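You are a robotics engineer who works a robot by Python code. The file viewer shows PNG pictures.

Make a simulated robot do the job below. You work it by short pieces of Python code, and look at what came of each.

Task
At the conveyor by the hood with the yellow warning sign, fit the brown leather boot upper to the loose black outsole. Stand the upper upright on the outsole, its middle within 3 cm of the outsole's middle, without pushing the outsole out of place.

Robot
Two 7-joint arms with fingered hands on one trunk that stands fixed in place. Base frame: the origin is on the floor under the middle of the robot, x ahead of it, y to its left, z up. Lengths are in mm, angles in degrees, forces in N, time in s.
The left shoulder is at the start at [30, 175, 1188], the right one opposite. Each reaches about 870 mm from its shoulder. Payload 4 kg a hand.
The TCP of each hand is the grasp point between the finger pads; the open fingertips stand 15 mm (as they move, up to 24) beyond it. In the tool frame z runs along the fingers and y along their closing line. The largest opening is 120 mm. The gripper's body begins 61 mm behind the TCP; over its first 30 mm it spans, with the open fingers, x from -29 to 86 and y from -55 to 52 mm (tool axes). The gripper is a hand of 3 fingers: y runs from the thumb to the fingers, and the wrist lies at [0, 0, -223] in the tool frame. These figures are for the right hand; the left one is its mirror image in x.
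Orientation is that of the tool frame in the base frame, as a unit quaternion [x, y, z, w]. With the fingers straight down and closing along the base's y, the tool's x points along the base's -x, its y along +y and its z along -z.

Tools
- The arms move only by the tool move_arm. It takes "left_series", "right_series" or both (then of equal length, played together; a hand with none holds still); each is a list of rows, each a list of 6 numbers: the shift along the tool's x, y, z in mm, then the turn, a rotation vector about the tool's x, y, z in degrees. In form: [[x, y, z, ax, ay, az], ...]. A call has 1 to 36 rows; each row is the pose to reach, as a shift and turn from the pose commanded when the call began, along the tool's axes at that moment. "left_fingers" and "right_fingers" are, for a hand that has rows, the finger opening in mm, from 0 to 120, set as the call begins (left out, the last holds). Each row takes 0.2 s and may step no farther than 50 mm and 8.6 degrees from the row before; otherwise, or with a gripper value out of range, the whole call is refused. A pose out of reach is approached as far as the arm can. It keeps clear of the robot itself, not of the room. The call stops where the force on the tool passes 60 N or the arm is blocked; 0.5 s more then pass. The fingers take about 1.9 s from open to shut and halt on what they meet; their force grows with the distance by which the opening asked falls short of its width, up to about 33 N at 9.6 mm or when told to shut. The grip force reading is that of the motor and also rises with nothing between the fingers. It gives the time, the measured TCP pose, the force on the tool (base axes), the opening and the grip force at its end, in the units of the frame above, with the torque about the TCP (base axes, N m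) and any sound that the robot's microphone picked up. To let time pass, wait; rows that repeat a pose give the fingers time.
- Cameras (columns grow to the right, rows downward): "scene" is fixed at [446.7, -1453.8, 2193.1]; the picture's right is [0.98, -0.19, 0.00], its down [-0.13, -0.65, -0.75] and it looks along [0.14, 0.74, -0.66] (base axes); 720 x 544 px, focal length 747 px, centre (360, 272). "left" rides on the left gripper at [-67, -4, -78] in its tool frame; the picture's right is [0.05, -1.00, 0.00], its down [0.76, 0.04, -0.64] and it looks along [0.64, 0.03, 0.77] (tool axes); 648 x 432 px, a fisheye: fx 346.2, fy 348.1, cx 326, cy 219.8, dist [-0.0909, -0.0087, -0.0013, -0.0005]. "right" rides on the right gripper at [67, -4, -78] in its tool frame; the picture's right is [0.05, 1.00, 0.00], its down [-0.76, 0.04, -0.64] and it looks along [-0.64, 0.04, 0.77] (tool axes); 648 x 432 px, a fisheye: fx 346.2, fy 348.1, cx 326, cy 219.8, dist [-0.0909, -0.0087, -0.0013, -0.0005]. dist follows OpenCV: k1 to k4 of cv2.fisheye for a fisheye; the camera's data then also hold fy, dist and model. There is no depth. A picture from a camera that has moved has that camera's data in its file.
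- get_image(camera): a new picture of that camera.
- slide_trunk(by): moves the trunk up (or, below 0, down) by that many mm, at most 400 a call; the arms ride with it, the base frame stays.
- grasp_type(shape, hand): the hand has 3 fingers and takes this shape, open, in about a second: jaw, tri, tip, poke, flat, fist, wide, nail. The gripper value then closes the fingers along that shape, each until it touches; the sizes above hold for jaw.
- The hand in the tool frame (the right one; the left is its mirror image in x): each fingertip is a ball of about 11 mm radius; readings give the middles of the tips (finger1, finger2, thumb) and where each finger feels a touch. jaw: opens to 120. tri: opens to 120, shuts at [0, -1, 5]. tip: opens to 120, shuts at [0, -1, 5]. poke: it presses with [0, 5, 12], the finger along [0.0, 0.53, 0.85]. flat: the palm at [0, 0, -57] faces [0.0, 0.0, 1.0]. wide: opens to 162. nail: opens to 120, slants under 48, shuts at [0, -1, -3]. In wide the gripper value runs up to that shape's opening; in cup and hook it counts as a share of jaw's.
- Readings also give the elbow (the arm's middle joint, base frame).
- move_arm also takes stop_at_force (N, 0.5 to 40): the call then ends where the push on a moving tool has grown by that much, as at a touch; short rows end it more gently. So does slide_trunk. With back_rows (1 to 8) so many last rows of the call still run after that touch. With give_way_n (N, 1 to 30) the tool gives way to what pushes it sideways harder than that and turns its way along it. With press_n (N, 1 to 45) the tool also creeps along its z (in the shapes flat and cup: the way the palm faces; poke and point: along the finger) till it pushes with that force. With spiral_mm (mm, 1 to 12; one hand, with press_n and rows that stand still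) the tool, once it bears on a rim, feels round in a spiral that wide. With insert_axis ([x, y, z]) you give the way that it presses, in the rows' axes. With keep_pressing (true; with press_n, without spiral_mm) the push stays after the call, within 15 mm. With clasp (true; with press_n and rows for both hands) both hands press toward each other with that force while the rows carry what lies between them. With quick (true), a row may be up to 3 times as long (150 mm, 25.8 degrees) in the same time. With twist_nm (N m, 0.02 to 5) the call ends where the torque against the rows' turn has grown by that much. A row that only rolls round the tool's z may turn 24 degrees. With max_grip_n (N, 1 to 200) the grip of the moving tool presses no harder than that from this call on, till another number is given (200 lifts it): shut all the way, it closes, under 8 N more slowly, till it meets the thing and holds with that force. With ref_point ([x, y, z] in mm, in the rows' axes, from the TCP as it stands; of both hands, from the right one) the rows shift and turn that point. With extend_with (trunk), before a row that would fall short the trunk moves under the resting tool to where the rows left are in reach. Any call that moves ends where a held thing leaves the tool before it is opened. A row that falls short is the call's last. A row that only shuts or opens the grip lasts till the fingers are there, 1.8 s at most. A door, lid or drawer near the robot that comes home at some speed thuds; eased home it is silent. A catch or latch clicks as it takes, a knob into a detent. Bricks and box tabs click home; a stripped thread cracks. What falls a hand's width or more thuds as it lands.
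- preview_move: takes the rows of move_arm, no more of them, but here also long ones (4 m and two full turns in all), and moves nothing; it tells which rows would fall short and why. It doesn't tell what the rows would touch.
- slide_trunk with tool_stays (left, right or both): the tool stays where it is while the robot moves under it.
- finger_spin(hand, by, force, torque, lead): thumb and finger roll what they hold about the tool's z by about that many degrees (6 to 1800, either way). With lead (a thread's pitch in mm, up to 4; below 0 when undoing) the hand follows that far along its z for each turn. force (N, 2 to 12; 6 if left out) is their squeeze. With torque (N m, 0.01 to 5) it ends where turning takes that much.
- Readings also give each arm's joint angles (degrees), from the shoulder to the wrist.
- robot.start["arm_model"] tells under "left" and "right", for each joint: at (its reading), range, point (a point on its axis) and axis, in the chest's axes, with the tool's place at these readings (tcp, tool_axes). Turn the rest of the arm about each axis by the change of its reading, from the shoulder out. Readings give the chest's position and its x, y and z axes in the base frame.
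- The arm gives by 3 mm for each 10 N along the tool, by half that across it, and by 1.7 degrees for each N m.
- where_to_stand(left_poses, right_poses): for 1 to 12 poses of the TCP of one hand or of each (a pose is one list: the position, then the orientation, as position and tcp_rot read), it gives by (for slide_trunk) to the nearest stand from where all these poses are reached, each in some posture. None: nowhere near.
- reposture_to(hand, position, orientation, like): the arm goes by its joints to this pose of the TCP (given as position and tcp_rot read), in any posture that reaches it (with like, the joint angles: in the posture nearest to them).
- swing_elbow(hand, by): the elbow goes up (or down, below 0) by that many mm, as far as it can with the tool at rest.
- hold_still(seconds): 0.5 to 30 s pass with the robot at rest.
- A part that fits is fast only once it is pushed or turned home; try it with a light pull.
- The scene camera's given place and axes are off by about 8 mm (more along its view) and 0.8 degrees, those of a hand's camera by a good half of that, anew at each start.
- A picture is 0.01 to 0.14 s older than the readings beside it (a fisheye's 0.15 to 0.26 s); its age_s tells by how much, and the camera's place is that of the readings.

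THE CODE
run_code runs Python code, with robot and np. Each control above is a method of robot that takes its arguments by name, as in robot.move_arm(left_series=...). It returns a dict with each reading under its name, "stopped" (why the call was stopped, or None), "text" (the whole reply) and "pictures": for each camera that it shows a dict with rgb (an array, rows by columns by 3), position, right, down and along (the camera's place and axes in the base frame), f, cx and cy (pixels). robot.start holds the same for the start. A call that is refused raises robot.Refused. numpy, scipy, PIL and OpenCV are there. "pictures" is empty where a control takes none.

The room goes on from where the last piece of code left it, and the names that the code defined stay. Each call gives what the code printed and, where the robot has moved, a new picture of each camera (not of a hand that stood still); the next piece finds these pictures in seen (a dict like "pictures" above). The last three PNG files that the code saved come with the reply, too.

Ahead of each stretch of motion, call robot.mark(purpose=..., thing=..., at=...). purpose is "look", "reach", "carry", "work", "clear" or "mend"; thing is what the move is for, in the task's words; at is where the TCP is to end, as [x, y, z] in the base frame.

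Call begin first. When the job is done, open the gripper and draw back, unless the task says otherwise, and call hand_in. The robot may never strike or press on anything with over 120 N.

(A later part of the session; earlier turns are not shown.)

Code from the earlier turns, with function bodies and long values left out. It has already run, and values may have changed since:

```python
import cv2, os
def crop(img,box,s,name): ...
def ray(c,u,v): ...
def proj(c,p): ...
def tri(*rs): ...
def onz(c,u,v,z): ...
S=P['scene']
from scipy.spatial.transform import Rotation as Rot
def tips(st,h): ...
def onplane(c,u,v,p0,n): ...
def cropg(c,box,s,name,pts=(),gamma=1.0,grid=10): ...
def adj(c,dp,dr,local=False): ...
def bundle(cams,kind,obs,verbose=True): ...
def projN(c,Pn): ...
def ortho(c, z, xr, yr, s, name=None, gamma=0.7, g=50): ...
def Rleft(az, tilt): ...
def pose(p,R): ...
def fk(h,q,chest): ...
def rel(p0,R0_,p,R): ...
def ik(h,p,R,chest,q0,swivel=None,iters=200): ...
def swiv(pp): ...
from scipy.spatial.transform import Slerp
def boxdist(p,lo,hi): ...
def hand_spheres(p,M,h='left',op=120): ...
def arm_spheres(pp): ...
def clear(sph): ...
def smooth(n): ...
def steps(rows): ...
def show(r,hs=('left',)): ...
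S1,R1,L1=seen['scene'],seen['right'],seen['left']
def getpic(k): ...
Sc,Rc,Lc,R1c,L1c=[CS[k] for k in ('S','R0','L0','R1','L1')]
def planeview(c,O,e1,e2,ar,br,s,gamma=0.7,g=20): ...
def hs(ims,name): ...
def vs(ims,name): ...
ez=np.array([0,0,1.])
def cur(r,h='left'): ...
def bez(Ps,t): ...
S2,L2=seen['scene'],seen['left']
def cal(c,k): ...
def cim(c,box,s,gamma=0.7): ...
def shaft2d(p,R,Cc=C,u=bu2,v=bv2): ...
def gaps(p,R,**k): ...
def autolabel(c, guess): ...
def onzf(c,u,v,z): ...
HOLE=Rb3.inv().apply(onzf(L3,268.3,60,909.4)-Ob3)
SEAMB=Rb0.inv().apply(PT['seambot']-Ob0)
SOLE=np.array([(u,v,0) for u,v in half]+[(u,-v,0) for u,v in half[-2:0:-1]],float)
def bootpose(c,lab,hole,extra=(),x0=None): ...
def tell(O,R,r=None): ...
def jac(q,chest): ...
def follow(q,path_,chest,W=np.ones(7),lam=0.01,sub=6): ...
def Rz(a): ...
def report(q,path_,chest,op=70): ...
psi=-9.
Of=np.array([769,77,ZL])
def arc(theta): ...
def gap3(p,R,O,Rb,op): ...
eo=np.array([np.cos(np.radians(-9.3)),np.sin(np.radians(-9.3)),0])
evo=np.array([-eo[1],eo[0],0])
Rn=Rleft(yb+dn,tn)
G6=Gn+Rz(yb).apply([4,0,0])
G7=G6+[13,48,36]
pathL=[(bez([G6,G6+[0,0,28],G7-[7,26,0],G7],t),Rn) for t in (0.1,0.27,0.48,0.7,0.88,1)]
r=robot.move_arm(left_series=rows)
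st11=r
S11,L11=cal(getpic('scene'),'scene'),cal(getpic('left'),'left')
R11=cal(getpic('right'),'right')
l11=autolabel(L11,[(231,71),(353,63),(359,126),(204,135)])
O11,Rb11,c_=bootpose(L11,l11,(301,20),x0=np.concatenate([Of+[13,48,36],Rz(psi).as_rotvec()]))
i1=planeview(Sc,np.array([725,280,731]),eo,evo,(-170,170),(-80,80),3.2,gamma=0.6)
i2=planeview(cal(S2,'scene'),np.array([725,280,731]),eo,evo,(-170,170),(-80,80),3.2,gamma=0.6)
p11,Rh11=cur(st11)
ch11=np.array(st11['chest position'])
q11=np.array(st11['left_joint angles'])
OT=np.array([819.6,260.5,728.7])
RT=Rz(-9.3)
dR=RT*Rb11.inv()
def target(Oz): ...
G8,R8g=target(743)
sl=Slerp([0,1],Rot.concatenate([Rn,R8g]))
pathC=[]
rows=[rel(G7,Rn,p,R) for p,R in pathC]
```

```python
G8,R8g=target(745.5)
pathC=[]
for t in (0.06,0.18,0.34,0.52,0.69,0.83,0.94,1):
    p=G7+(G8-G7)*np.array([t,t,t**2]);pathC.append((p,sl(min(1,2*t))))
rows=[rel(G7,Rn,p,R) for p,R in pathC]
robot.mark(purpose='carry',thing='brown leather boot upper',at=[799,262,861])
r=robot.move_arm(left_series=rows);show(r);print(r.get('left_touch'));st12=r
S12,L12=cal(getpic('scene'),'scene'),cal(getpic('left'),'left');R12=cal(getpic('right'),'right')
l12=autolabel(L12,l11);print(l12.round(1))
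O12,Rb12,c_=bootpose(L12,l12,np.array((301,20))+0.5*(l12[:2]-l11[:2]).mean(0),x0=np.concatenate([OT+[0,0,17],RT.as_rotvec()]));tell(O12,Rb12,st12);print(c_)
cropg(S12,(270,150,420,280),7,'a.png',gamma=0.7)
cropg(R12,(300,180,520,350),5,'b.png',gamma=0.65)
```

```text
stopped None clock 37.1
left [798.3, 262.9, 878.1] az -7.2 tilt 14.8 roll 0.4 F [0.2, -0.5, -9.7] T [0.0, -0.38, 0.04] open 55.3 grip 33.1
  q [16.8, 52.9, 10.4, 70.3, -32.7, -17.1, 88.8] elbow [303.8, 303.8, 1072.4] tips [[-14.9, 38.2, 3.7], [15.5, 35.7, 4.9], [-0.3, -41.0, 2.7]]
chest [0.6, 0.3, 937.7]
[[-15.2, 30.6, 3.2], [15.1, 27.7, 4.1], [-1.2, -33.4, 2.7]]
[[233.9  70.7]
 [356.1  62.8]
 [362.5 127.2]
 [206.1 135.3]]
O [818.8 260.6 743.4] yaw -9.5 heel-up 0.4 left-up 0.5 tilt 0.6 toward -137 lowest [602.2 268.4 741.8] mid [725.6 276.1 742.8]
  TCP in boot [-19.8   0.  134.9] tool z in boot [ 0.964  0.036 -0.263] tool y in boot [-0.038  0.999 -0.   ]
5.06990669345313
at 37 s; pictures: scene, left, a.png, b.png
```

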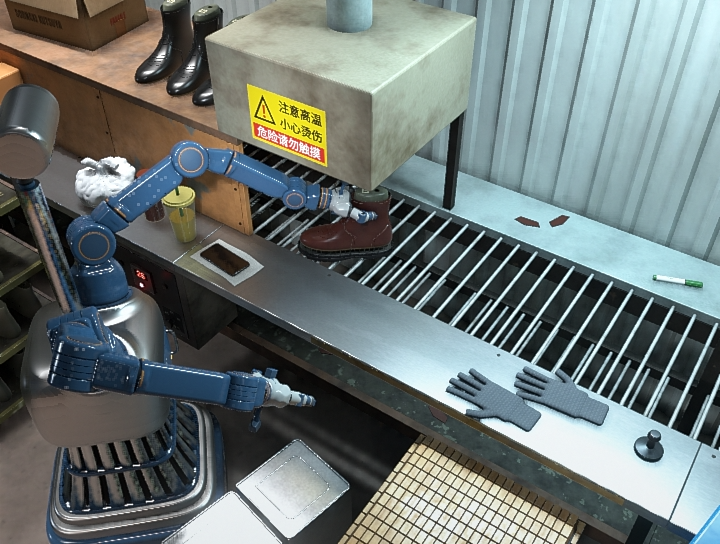

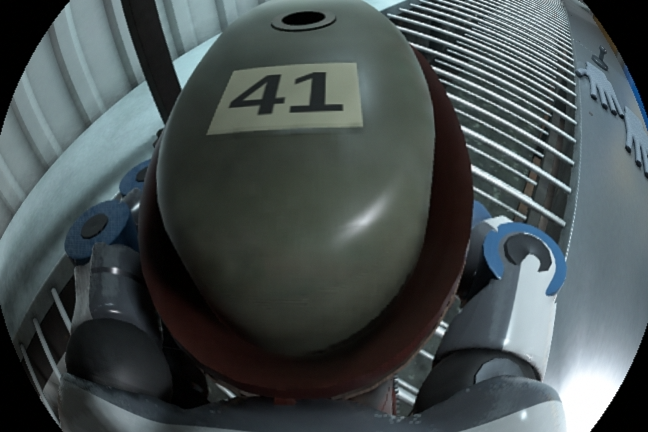

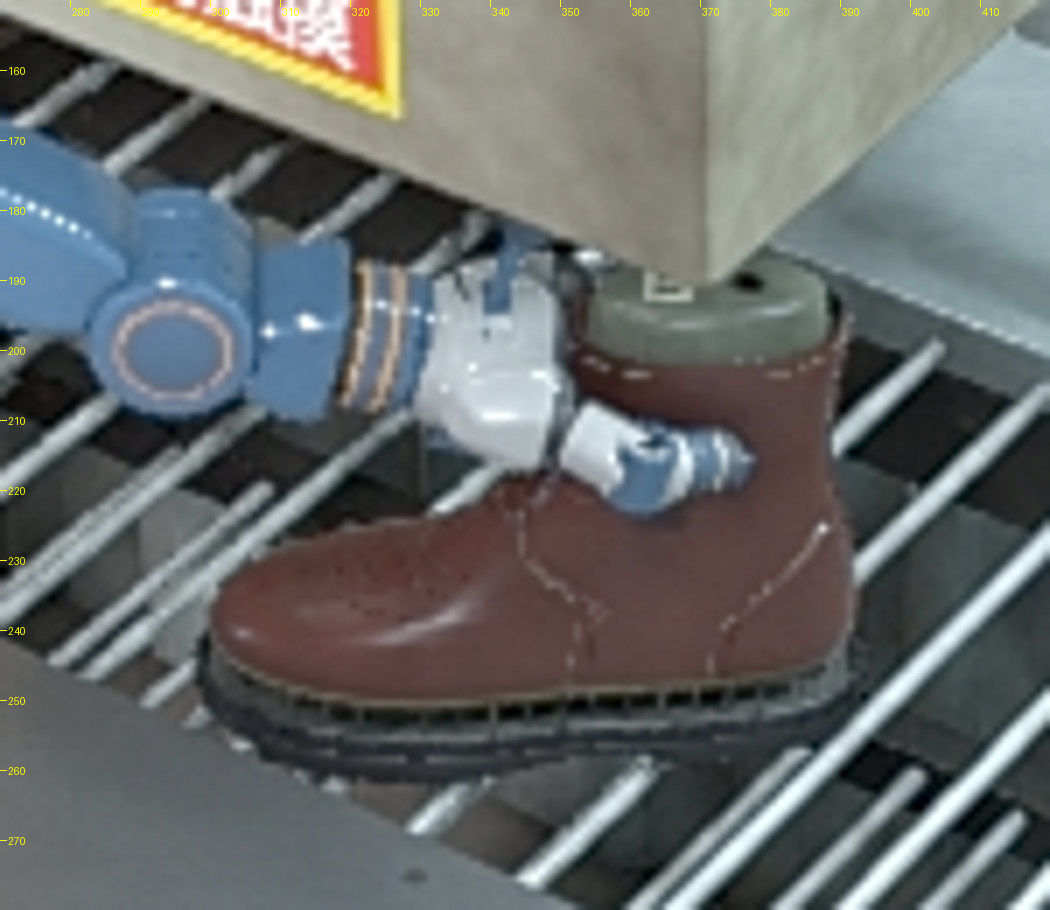

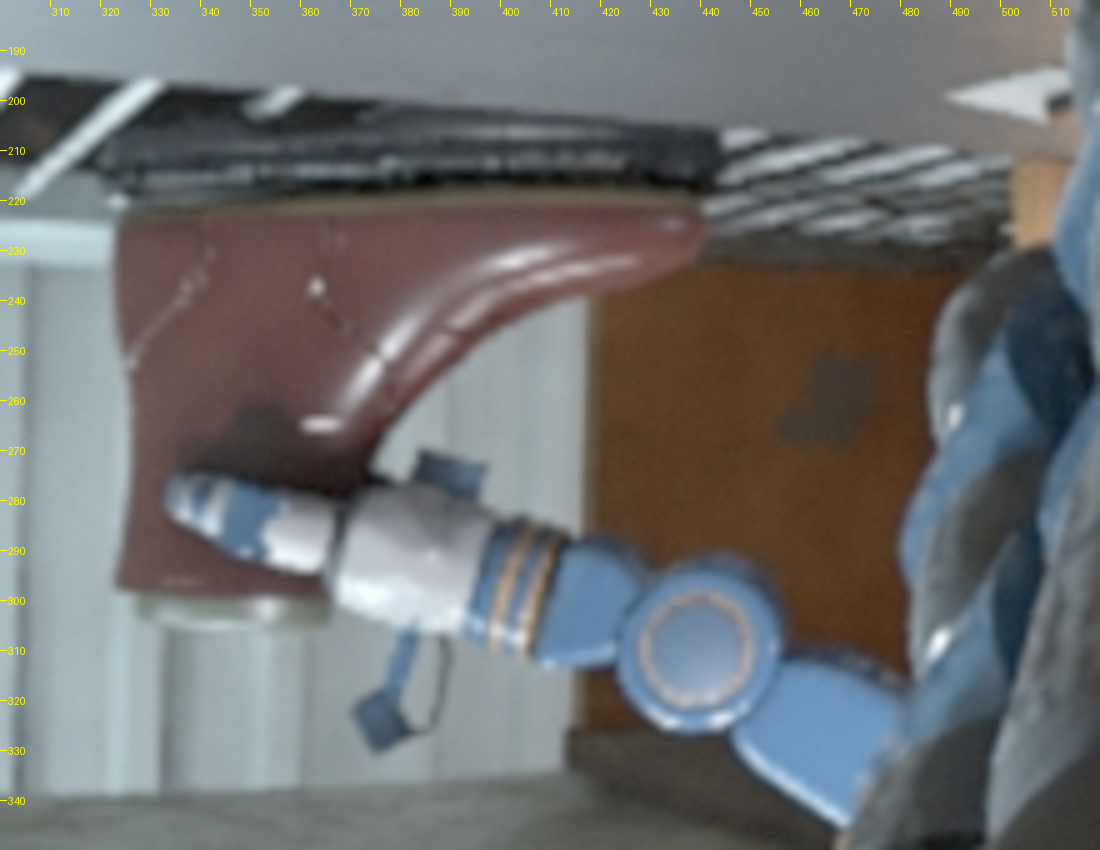

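```python
ds=[3,6.5,9.5,11.5,13,14,15,16,17,18,19,20,21]
rows=[rel(G8,R8g,G8-[0,0,d],R8g) for d in ds]
r=robot.move_arm(left_series=rows,stop_at_force=6);show(r);print(r['text'].split('\n')[0:3]);st13=r
S13,L13=cal(getpic('scene'),'scene'),cal(getpic('left'),'left');R13=cal(getpic('right'),'right')
cropg(S13,(270,170,420,280),7,'a.png',gamma=0.7)
cropg(R13,(300,180,480,320),6,'b.png',gamma=0.65)
```

```text
stopped stopped in row 13 (left hand): the force on the tool changed by as much as was asked; the commanded pose now lies on the row's line, as far along as the tool got clock 40.3
left [798.0, 263.6, 860.2] az -7.5 tilt 15.2 roll 0.3 F [1.8, -0.5, -5.1] T [-0.09, -0.19, -0.08] open 55.3 grip 33.3
  q [17.6, 54.7, 10.8, 69.8, -33.1, -18.0, 88.4] elbow [309.7, 304.0, 1062.5] tips [[-14.9, 38.2, 3.7], [15.5, 35.7, 4.9], [-0.3, -41.0, 2.7]]
chest [0.4, 0.3, 937.7]
['clock: 40.3', 'left_position: [798.0, 263.6, 860.2]', 'left_tcp_rot: [0.054, 0.793, -0.038, 0.606]']
at 40 s; pictures: scene, left, a.png, b.png
```

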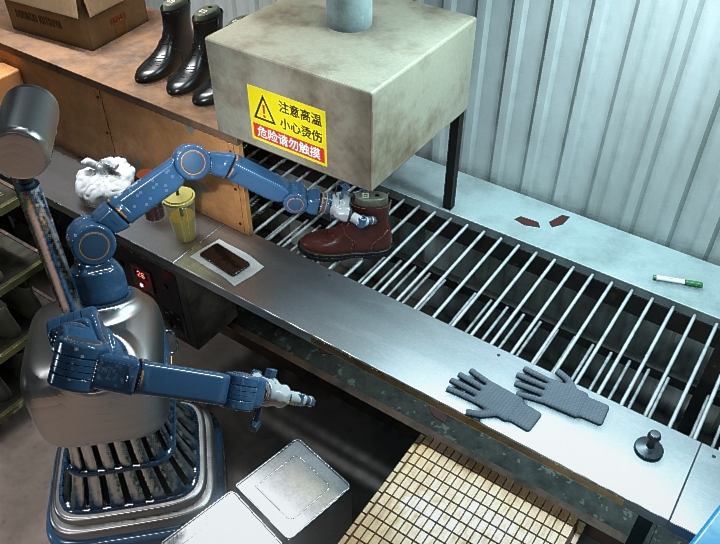

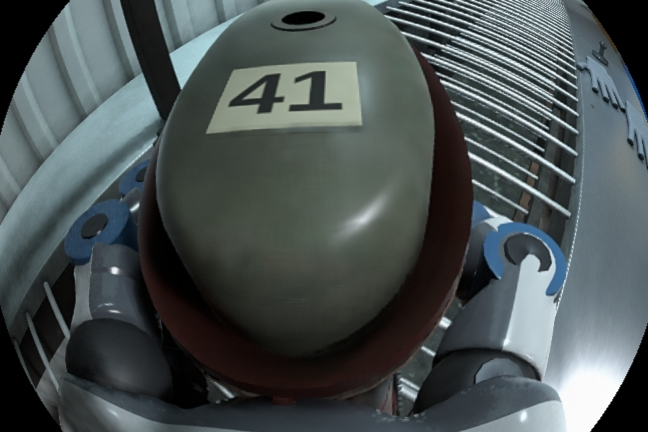

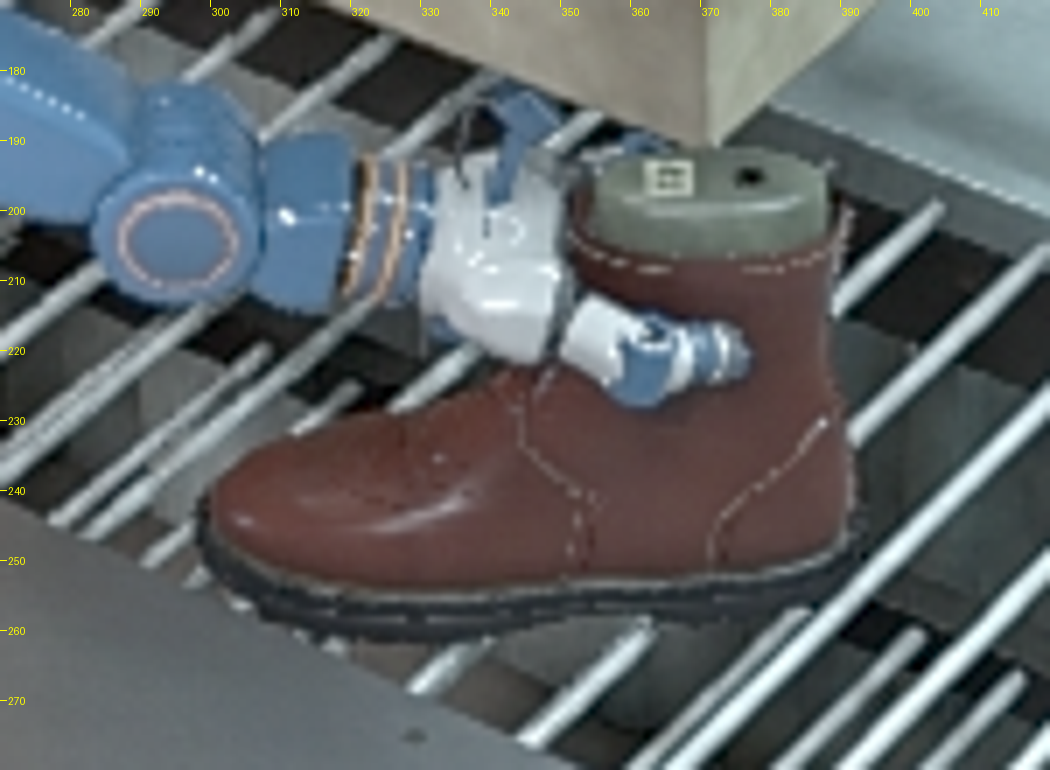

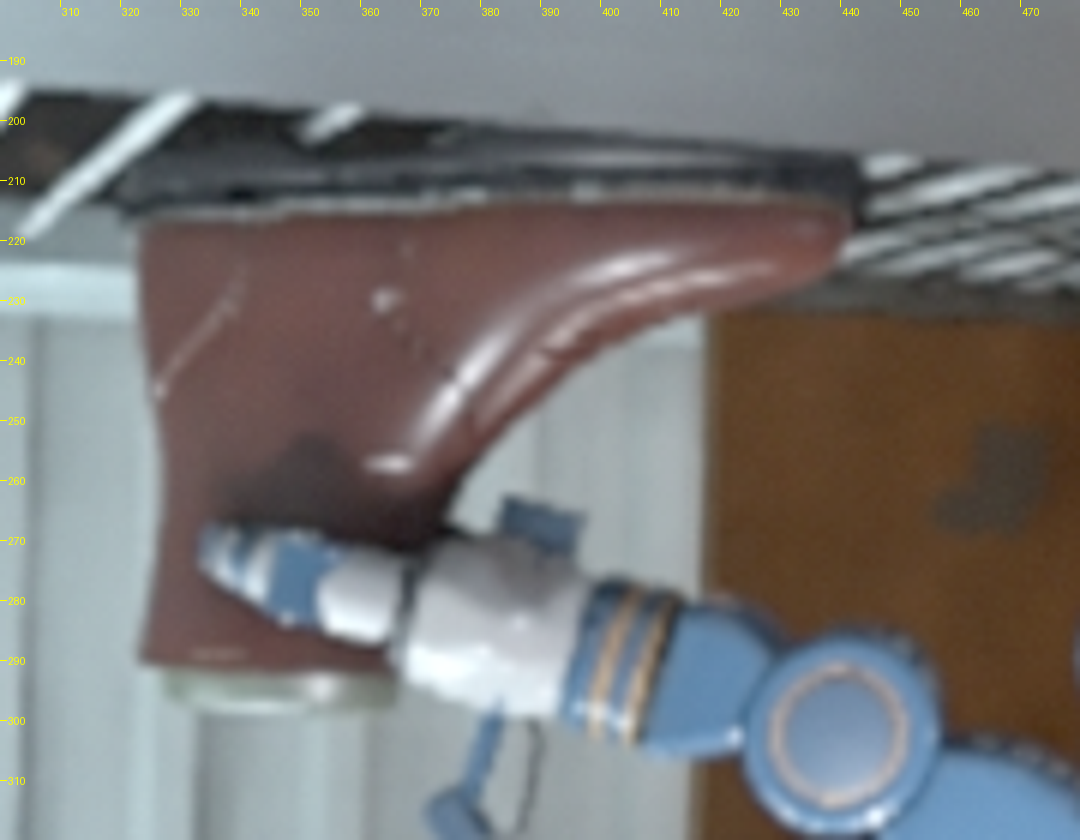

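```python
p13,Rh13=cur(st13);ch13=np.array(st13['chest position']);q13=np.array(st13['left_joint angles'])
Gc=p13.copy();Rcm=R8g
way=[(0,0,0,0,0),(8,0,1,0,0),(26,0,4,1,1),(52,0,9,3,2),(82,-2,15,5,4),(112,-14,21,7,5),(138,-38,26,9,6),(158,-70,30,11,6),(170,-103,33,12,6),(176,-128,35,13,6),(178,-140,35,13,6)]
pathB=[(Gc-eo*b+evo*s_+[0,0,u_],Rz(a_)*Rcm*Rot.from_rotvec([0,np.radians(-t_),0])) for b,s_,u_,a_,t_ in way]
print([round(-np.degrees(np.arcsin(R.apply([0,0,1])[2])),1) for p,R in pathB])
qd=report(q13,pathB,ch13,100)
for p,R in pathB: print(gap3(p,R,np.array([819,261,727.5]),RT,100))
rowsB=[rel(Gc,Rcm,p,R) for p,R in pathB];rowsB[0]=[0]*6;print(steps(rowsB),robot.preview_move(left_series=rowsB)['text'])
```

```text
[np.float64(15.0), np.float64(15.0), np.float64(14.0), np.float64(13.0), np.float64(11.0), np.float64(10.0), np.float64(9.0), np.float64(9.0), np.float64(9.0), np.float64(9.0), np.float64(9.0)]
[798. 264. 860.] sw 28 [ 17  55  10  70 -33 -18  88] hand [99, 123] arm [31, 34] cup 77
[790. 265. 861.] sw 27 [ 18  54  10  72 -32 -20  88] hand [98, 116] arm [30, 35] cup 81
[772. 268. 864.] sw 25 [ 17  50   7  79 -28 -25  85] hand [96, 103] arm [32, 40] cup 93
[747. 272. 869.] sw 22 [ 15  46   4  87 -22 -31  82] hand [92, 86] arm [39, 46] cup 111
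[717. 275. 875.] sw 21 [ 15  42   2  96 -18 -38  79] hand [89, 71] arm [51, 53] cup 119
[685. 268. 881.] sw 20 [ 13  38   1 105 -13 -44  76] hand [84, 74] arm [68, 69] cup 122
[656. 248. 886.] sw 20 [ 10  35   0 113  -6 -51  72] hand [80, 99] arm [91, 98] cup 127
[631. 220. 890.] sw 20 [  6  34   1 120   2 -56  68] hand [81, 138] arm [115, 130] cup 143
[614. 189. 893.] sw 21 [  2  33   2 124   9 -61  65] hand [95, 167] arm [135, 151] cup 163
[604. 166. 895.] sw 22 [ -2  34   3 126  14 -64  63] hand [109, 186] arm [149, 167] cup 182
[600. 154. 895.] sw 22 [ -3  34   3 126  16 -65  62] hand [117, 196] arm [155, 173] cup 189
{'tb': 7.8, 'fbU': 3.8, 'fbL': 5.2, 'fU': 16.9, 'fL': 16.9, 't': 18.4, 'palm': np.float64(-1.3)}
{'tb': 11.8, 'fbU': 8.2, 'fbL': 9.7, 'fU': 16.8, 'fL': 17.1, 't': 18.3, 'palm': np.float64(6.6)}
{'tb': 23.2, 'fbU': 20.5, 'fbL': 21.8, 'fU': 18.5, 'fL': 19.1, 't': 19.4, 'palm': np.float64(25.4)}
{'tb': 43.1, 'fbU': 42.9, 'fbL': 43.6, 'fU': 26.4, 'fL': 26.9, 't': 24.7, 'palm': np.float64(52.2)}
{'tb': 69.8, 'fbU': 71.5, 'fbL': 71.2, 'fU': 41.9, 'fL': 41.8, 't': 38.4, 'palm': np.float64(83.3)}
{'tb': 101.8, 'fbU': 99.9, 'fbL': 99.0, 'fU': 59.4, 'fL': 58.6, 't': 64.8, 'palm': np.float64(115.0)}
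{'tb': 136.0, 'fbU': 126.8, 'fbL': 125.6, 'fU': 77.7, 'fL': 76.3, 't': 98.6, 'palm': np.float64(145.2)}
{'tb': 170.2, 'fbU': 153.1, 'fbL': 152.0, 'fU': 98.3, 'fL': 97.1, 't': 134.4, 'palm': np.float64(172.8)}
{'tb': 200.4, 'fbU': 175.7, 'fbL': 174.8, 'fU': 117.9, 'fL': 116.9, 't': 167.2, 'palm': np.float64(193.3)}
{'tb': 221.9, 'fbU': 192.6, 'fbL': 191.9, 'fU': 133.7, 'fL': 133.0, 't': 190.4, 'palm': np.float64(206.9)}
{'tb': 231.9, 'fbU': 200.1, 'fbL': 199.4, 'fU': 140.9, 'fL': 140.2, 't': 201.4, 'palm': np.float64(211.9)}
(np.float64(37.9), np.float64(2.8)) every row is in reach
left fingertips at the last pose, as now bent (base frame): [[603.0, 192.0, 910.0], [599.0, 190.0, 879.0], [607.0, 113.0, 895.0]]
at 40 s; pictures: scene
```

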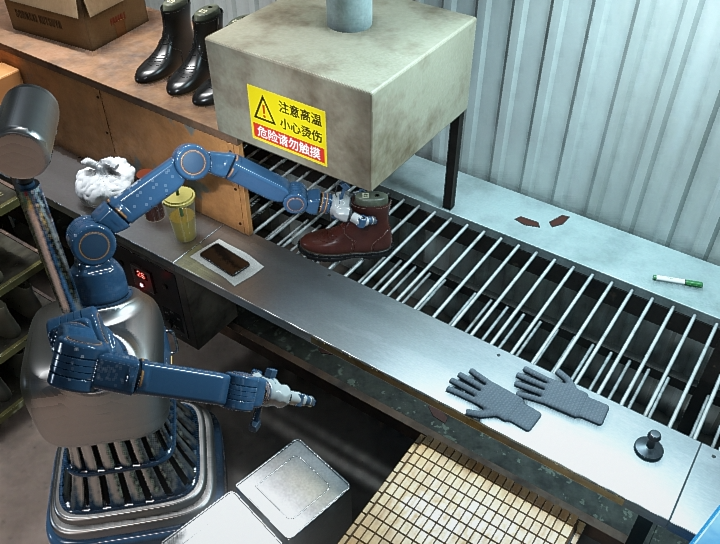

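```python
way=[(0,0,0,0,0),(8,0,1,0,0),(26,0,4,1,1),(52,0,9,3,2),(82,-2,15,5,4),(112,-14,21,7,5),(138,-38,26,9,6),(158,-72,30,11,6),(171,-112,33,12,6),(178,-152,35,13,6),(181,-184,35,13,6),(182,-200,35,13,6)]
pathB=[(Gc-eo*b+evo*s_+[0,0,u_],Rz(a_)*Rcm*Rot.from_rotvec([0,np.radians(-t_),0])) for b,s_,u_,a_,t_ in way]
rowsB=[rel(Gc,Rcm,p,R) for p,R in pathB];rowsB[0]=[0]*6
pv=robot.preview_move(left_series=rowsB)['text'];print(steps(rowsB),pv)
if pv.startswith('every'):
    robot.mark(purpose='clear',thing='brown leather boot upper',at=[float(v) for v in pathB[-1][0].round()])
    r=robot.move_arm(left_series=rowsB,left_fingers=120);show(r);st14=r
    S14,L14=cal(getpic('scene'),'scene'),cal(getpic('left'),'left');R14=cal(getpic('right'),'right')
    hs([cim(S2,(285,180,415,275),5),cim(S14,(285,180,415,275),5)],'a.png')
    vs([cim(R1,(305,190,465,235),6),cim(R14,(305,190,465,310),6)],'b.png')
```

```text
(np.float64(42.2), np.float64(2.8)) every row is in reach
left fingertips at the last pose, as now bent (base frame): [[589.0, 133.0, 910.0], [585.0, 131.0, 879.0], [593.0, 54.0, 895.0]]
stopped None clock 45.0
left [586.5, 96.1, 895.1] az 5.7 tilt 8.8 roll 0.7 F [-0.5, -0.6, 0.5] T [0.01, 0.02, -0.01] open 118.8 grip 0.0
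  q [-10.0, 37.3, 6.3, 126.6, 25.2, -70.3, 58.9] elbow [256.9, 218.4, 1179.1] tips [[-14.8, 70.5, 4.2], [15.0, 71.2, 5.1], [-0.2, -72.6, 3.5]]
chest [0.0, 1.1, 935.9]
at 45 s; pictures: scene, left, a.png, b.png
```

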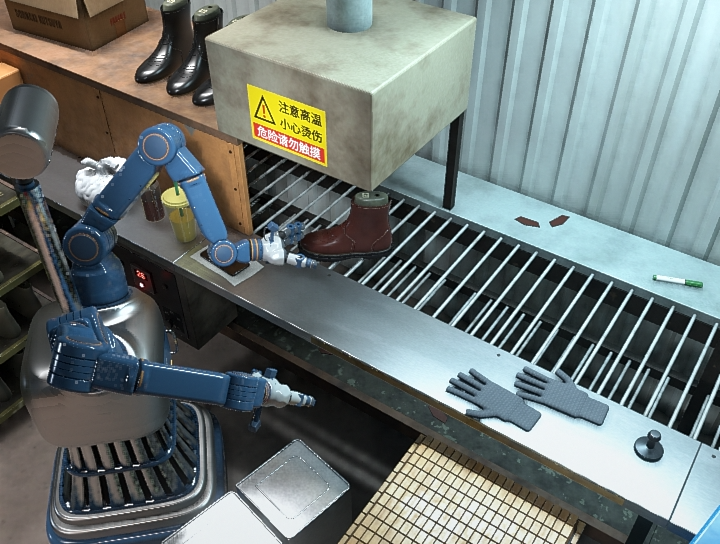

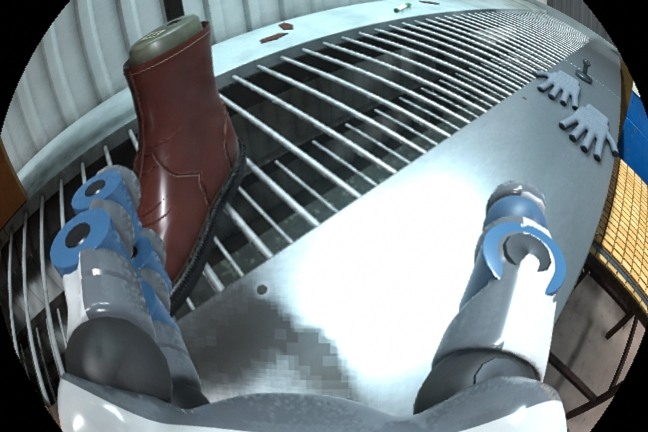

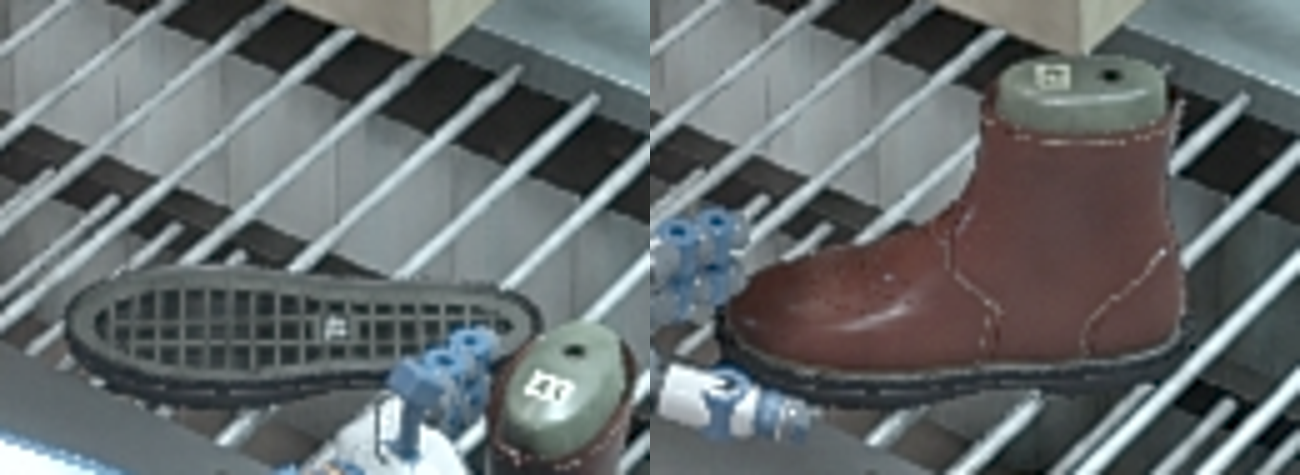

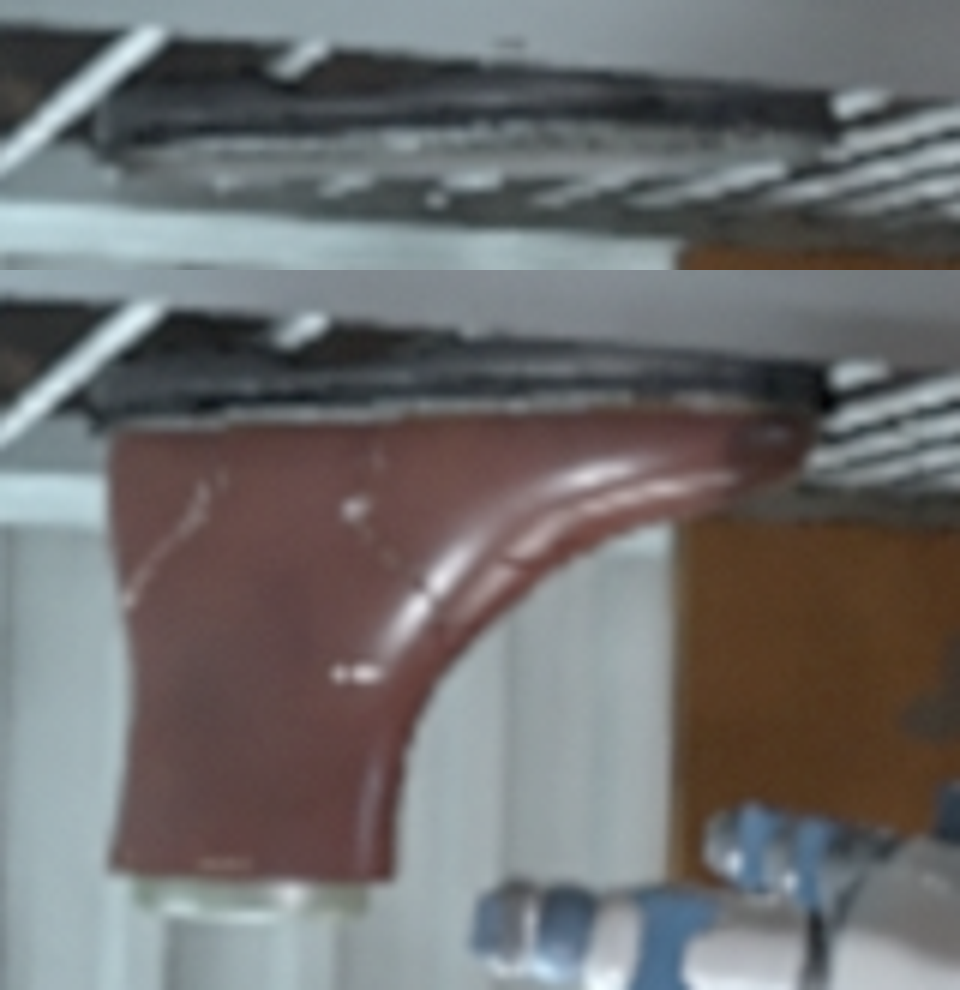

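```python
hole=onz(S14,285+(1110-650)/5,180+75/5,727.5+191);lab=onz(S14,285+(1052-650)/5,180+76/5,727.5+191)
print('hole',hole,'label',lab)
mid=hole-94.5*eo;print('upper middle',mid[:2].round(1),'offset',np.linalg.norm(mid[:2]-[726.3,275.7]).round(1))
def shift(a,b,box,m=4):
    x0,y0,x1,y1=box;A=a['rgb'].astype(np.float32).mean(2);B=b['rgb'].astype(np.float32).mean(2)
    res=cv2.matchTemplate(B[y0-m:y1+m,x0-m:x1+m],A[y0:y1,x0:x1],cv2.TM_CCOEFF_NORMED);j=np.unravel_index(res.argmax(),res.shape)
    return (int(j[1]-m),int(j[0]-m)),round(float(res.max()),2)
for nm,a_,b_,box in (('outsole edge',S,S14,(325,255,375,264)),('outsole toe',S,S13,(296,250,322,263)),('gloves',S,S14,(440,360,615,435)),('pen',S,S14,(648,270,708,292)),('phone',S,S13,(190,240,228,280)),('cup',S,S13,(160,195,198,245)),('bottle, bag',S1,S14,(76,158,100,195))):
    print(nm,shift(a_,b_,box))
Of_=np.array([hole[0],hole[1],727.5])
cropg(L14,(100,0,300,330),3,'a.png',[Of_+RT.apply(p) for p in (HOLE,[-75,0,174],SEAMB)],gamma=0.7,grid=0)
```

```text
hole [817.2 260.4 918.5] label [784.2 265.5 918.5]
upper middle [723.9 275.7] offset 2.4
outsole edge ((0, 0), 0.94)
outsole toe ((0, 0), 0.83)
gloves ((0, 0), 1.0)
pen ((0, 0), 1.0)
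phone ((0, 0), 0.97)
cup ((0, 0), 0.88)
bottle, bag ((0, 0), 0.99)
at 45 s; pictures: a.png
```

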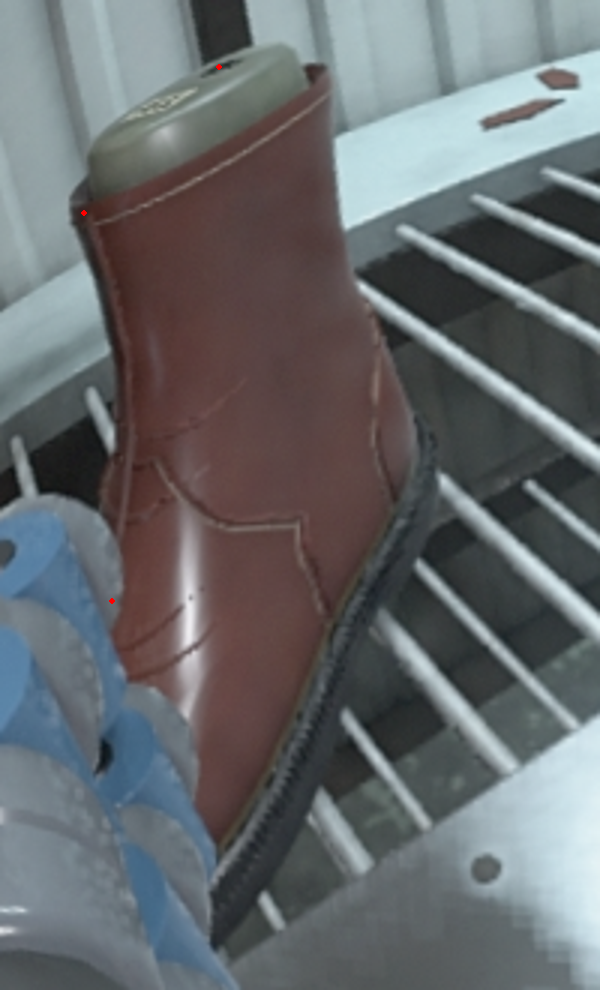

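Request:
hand_in()

```text
Handed in.
```

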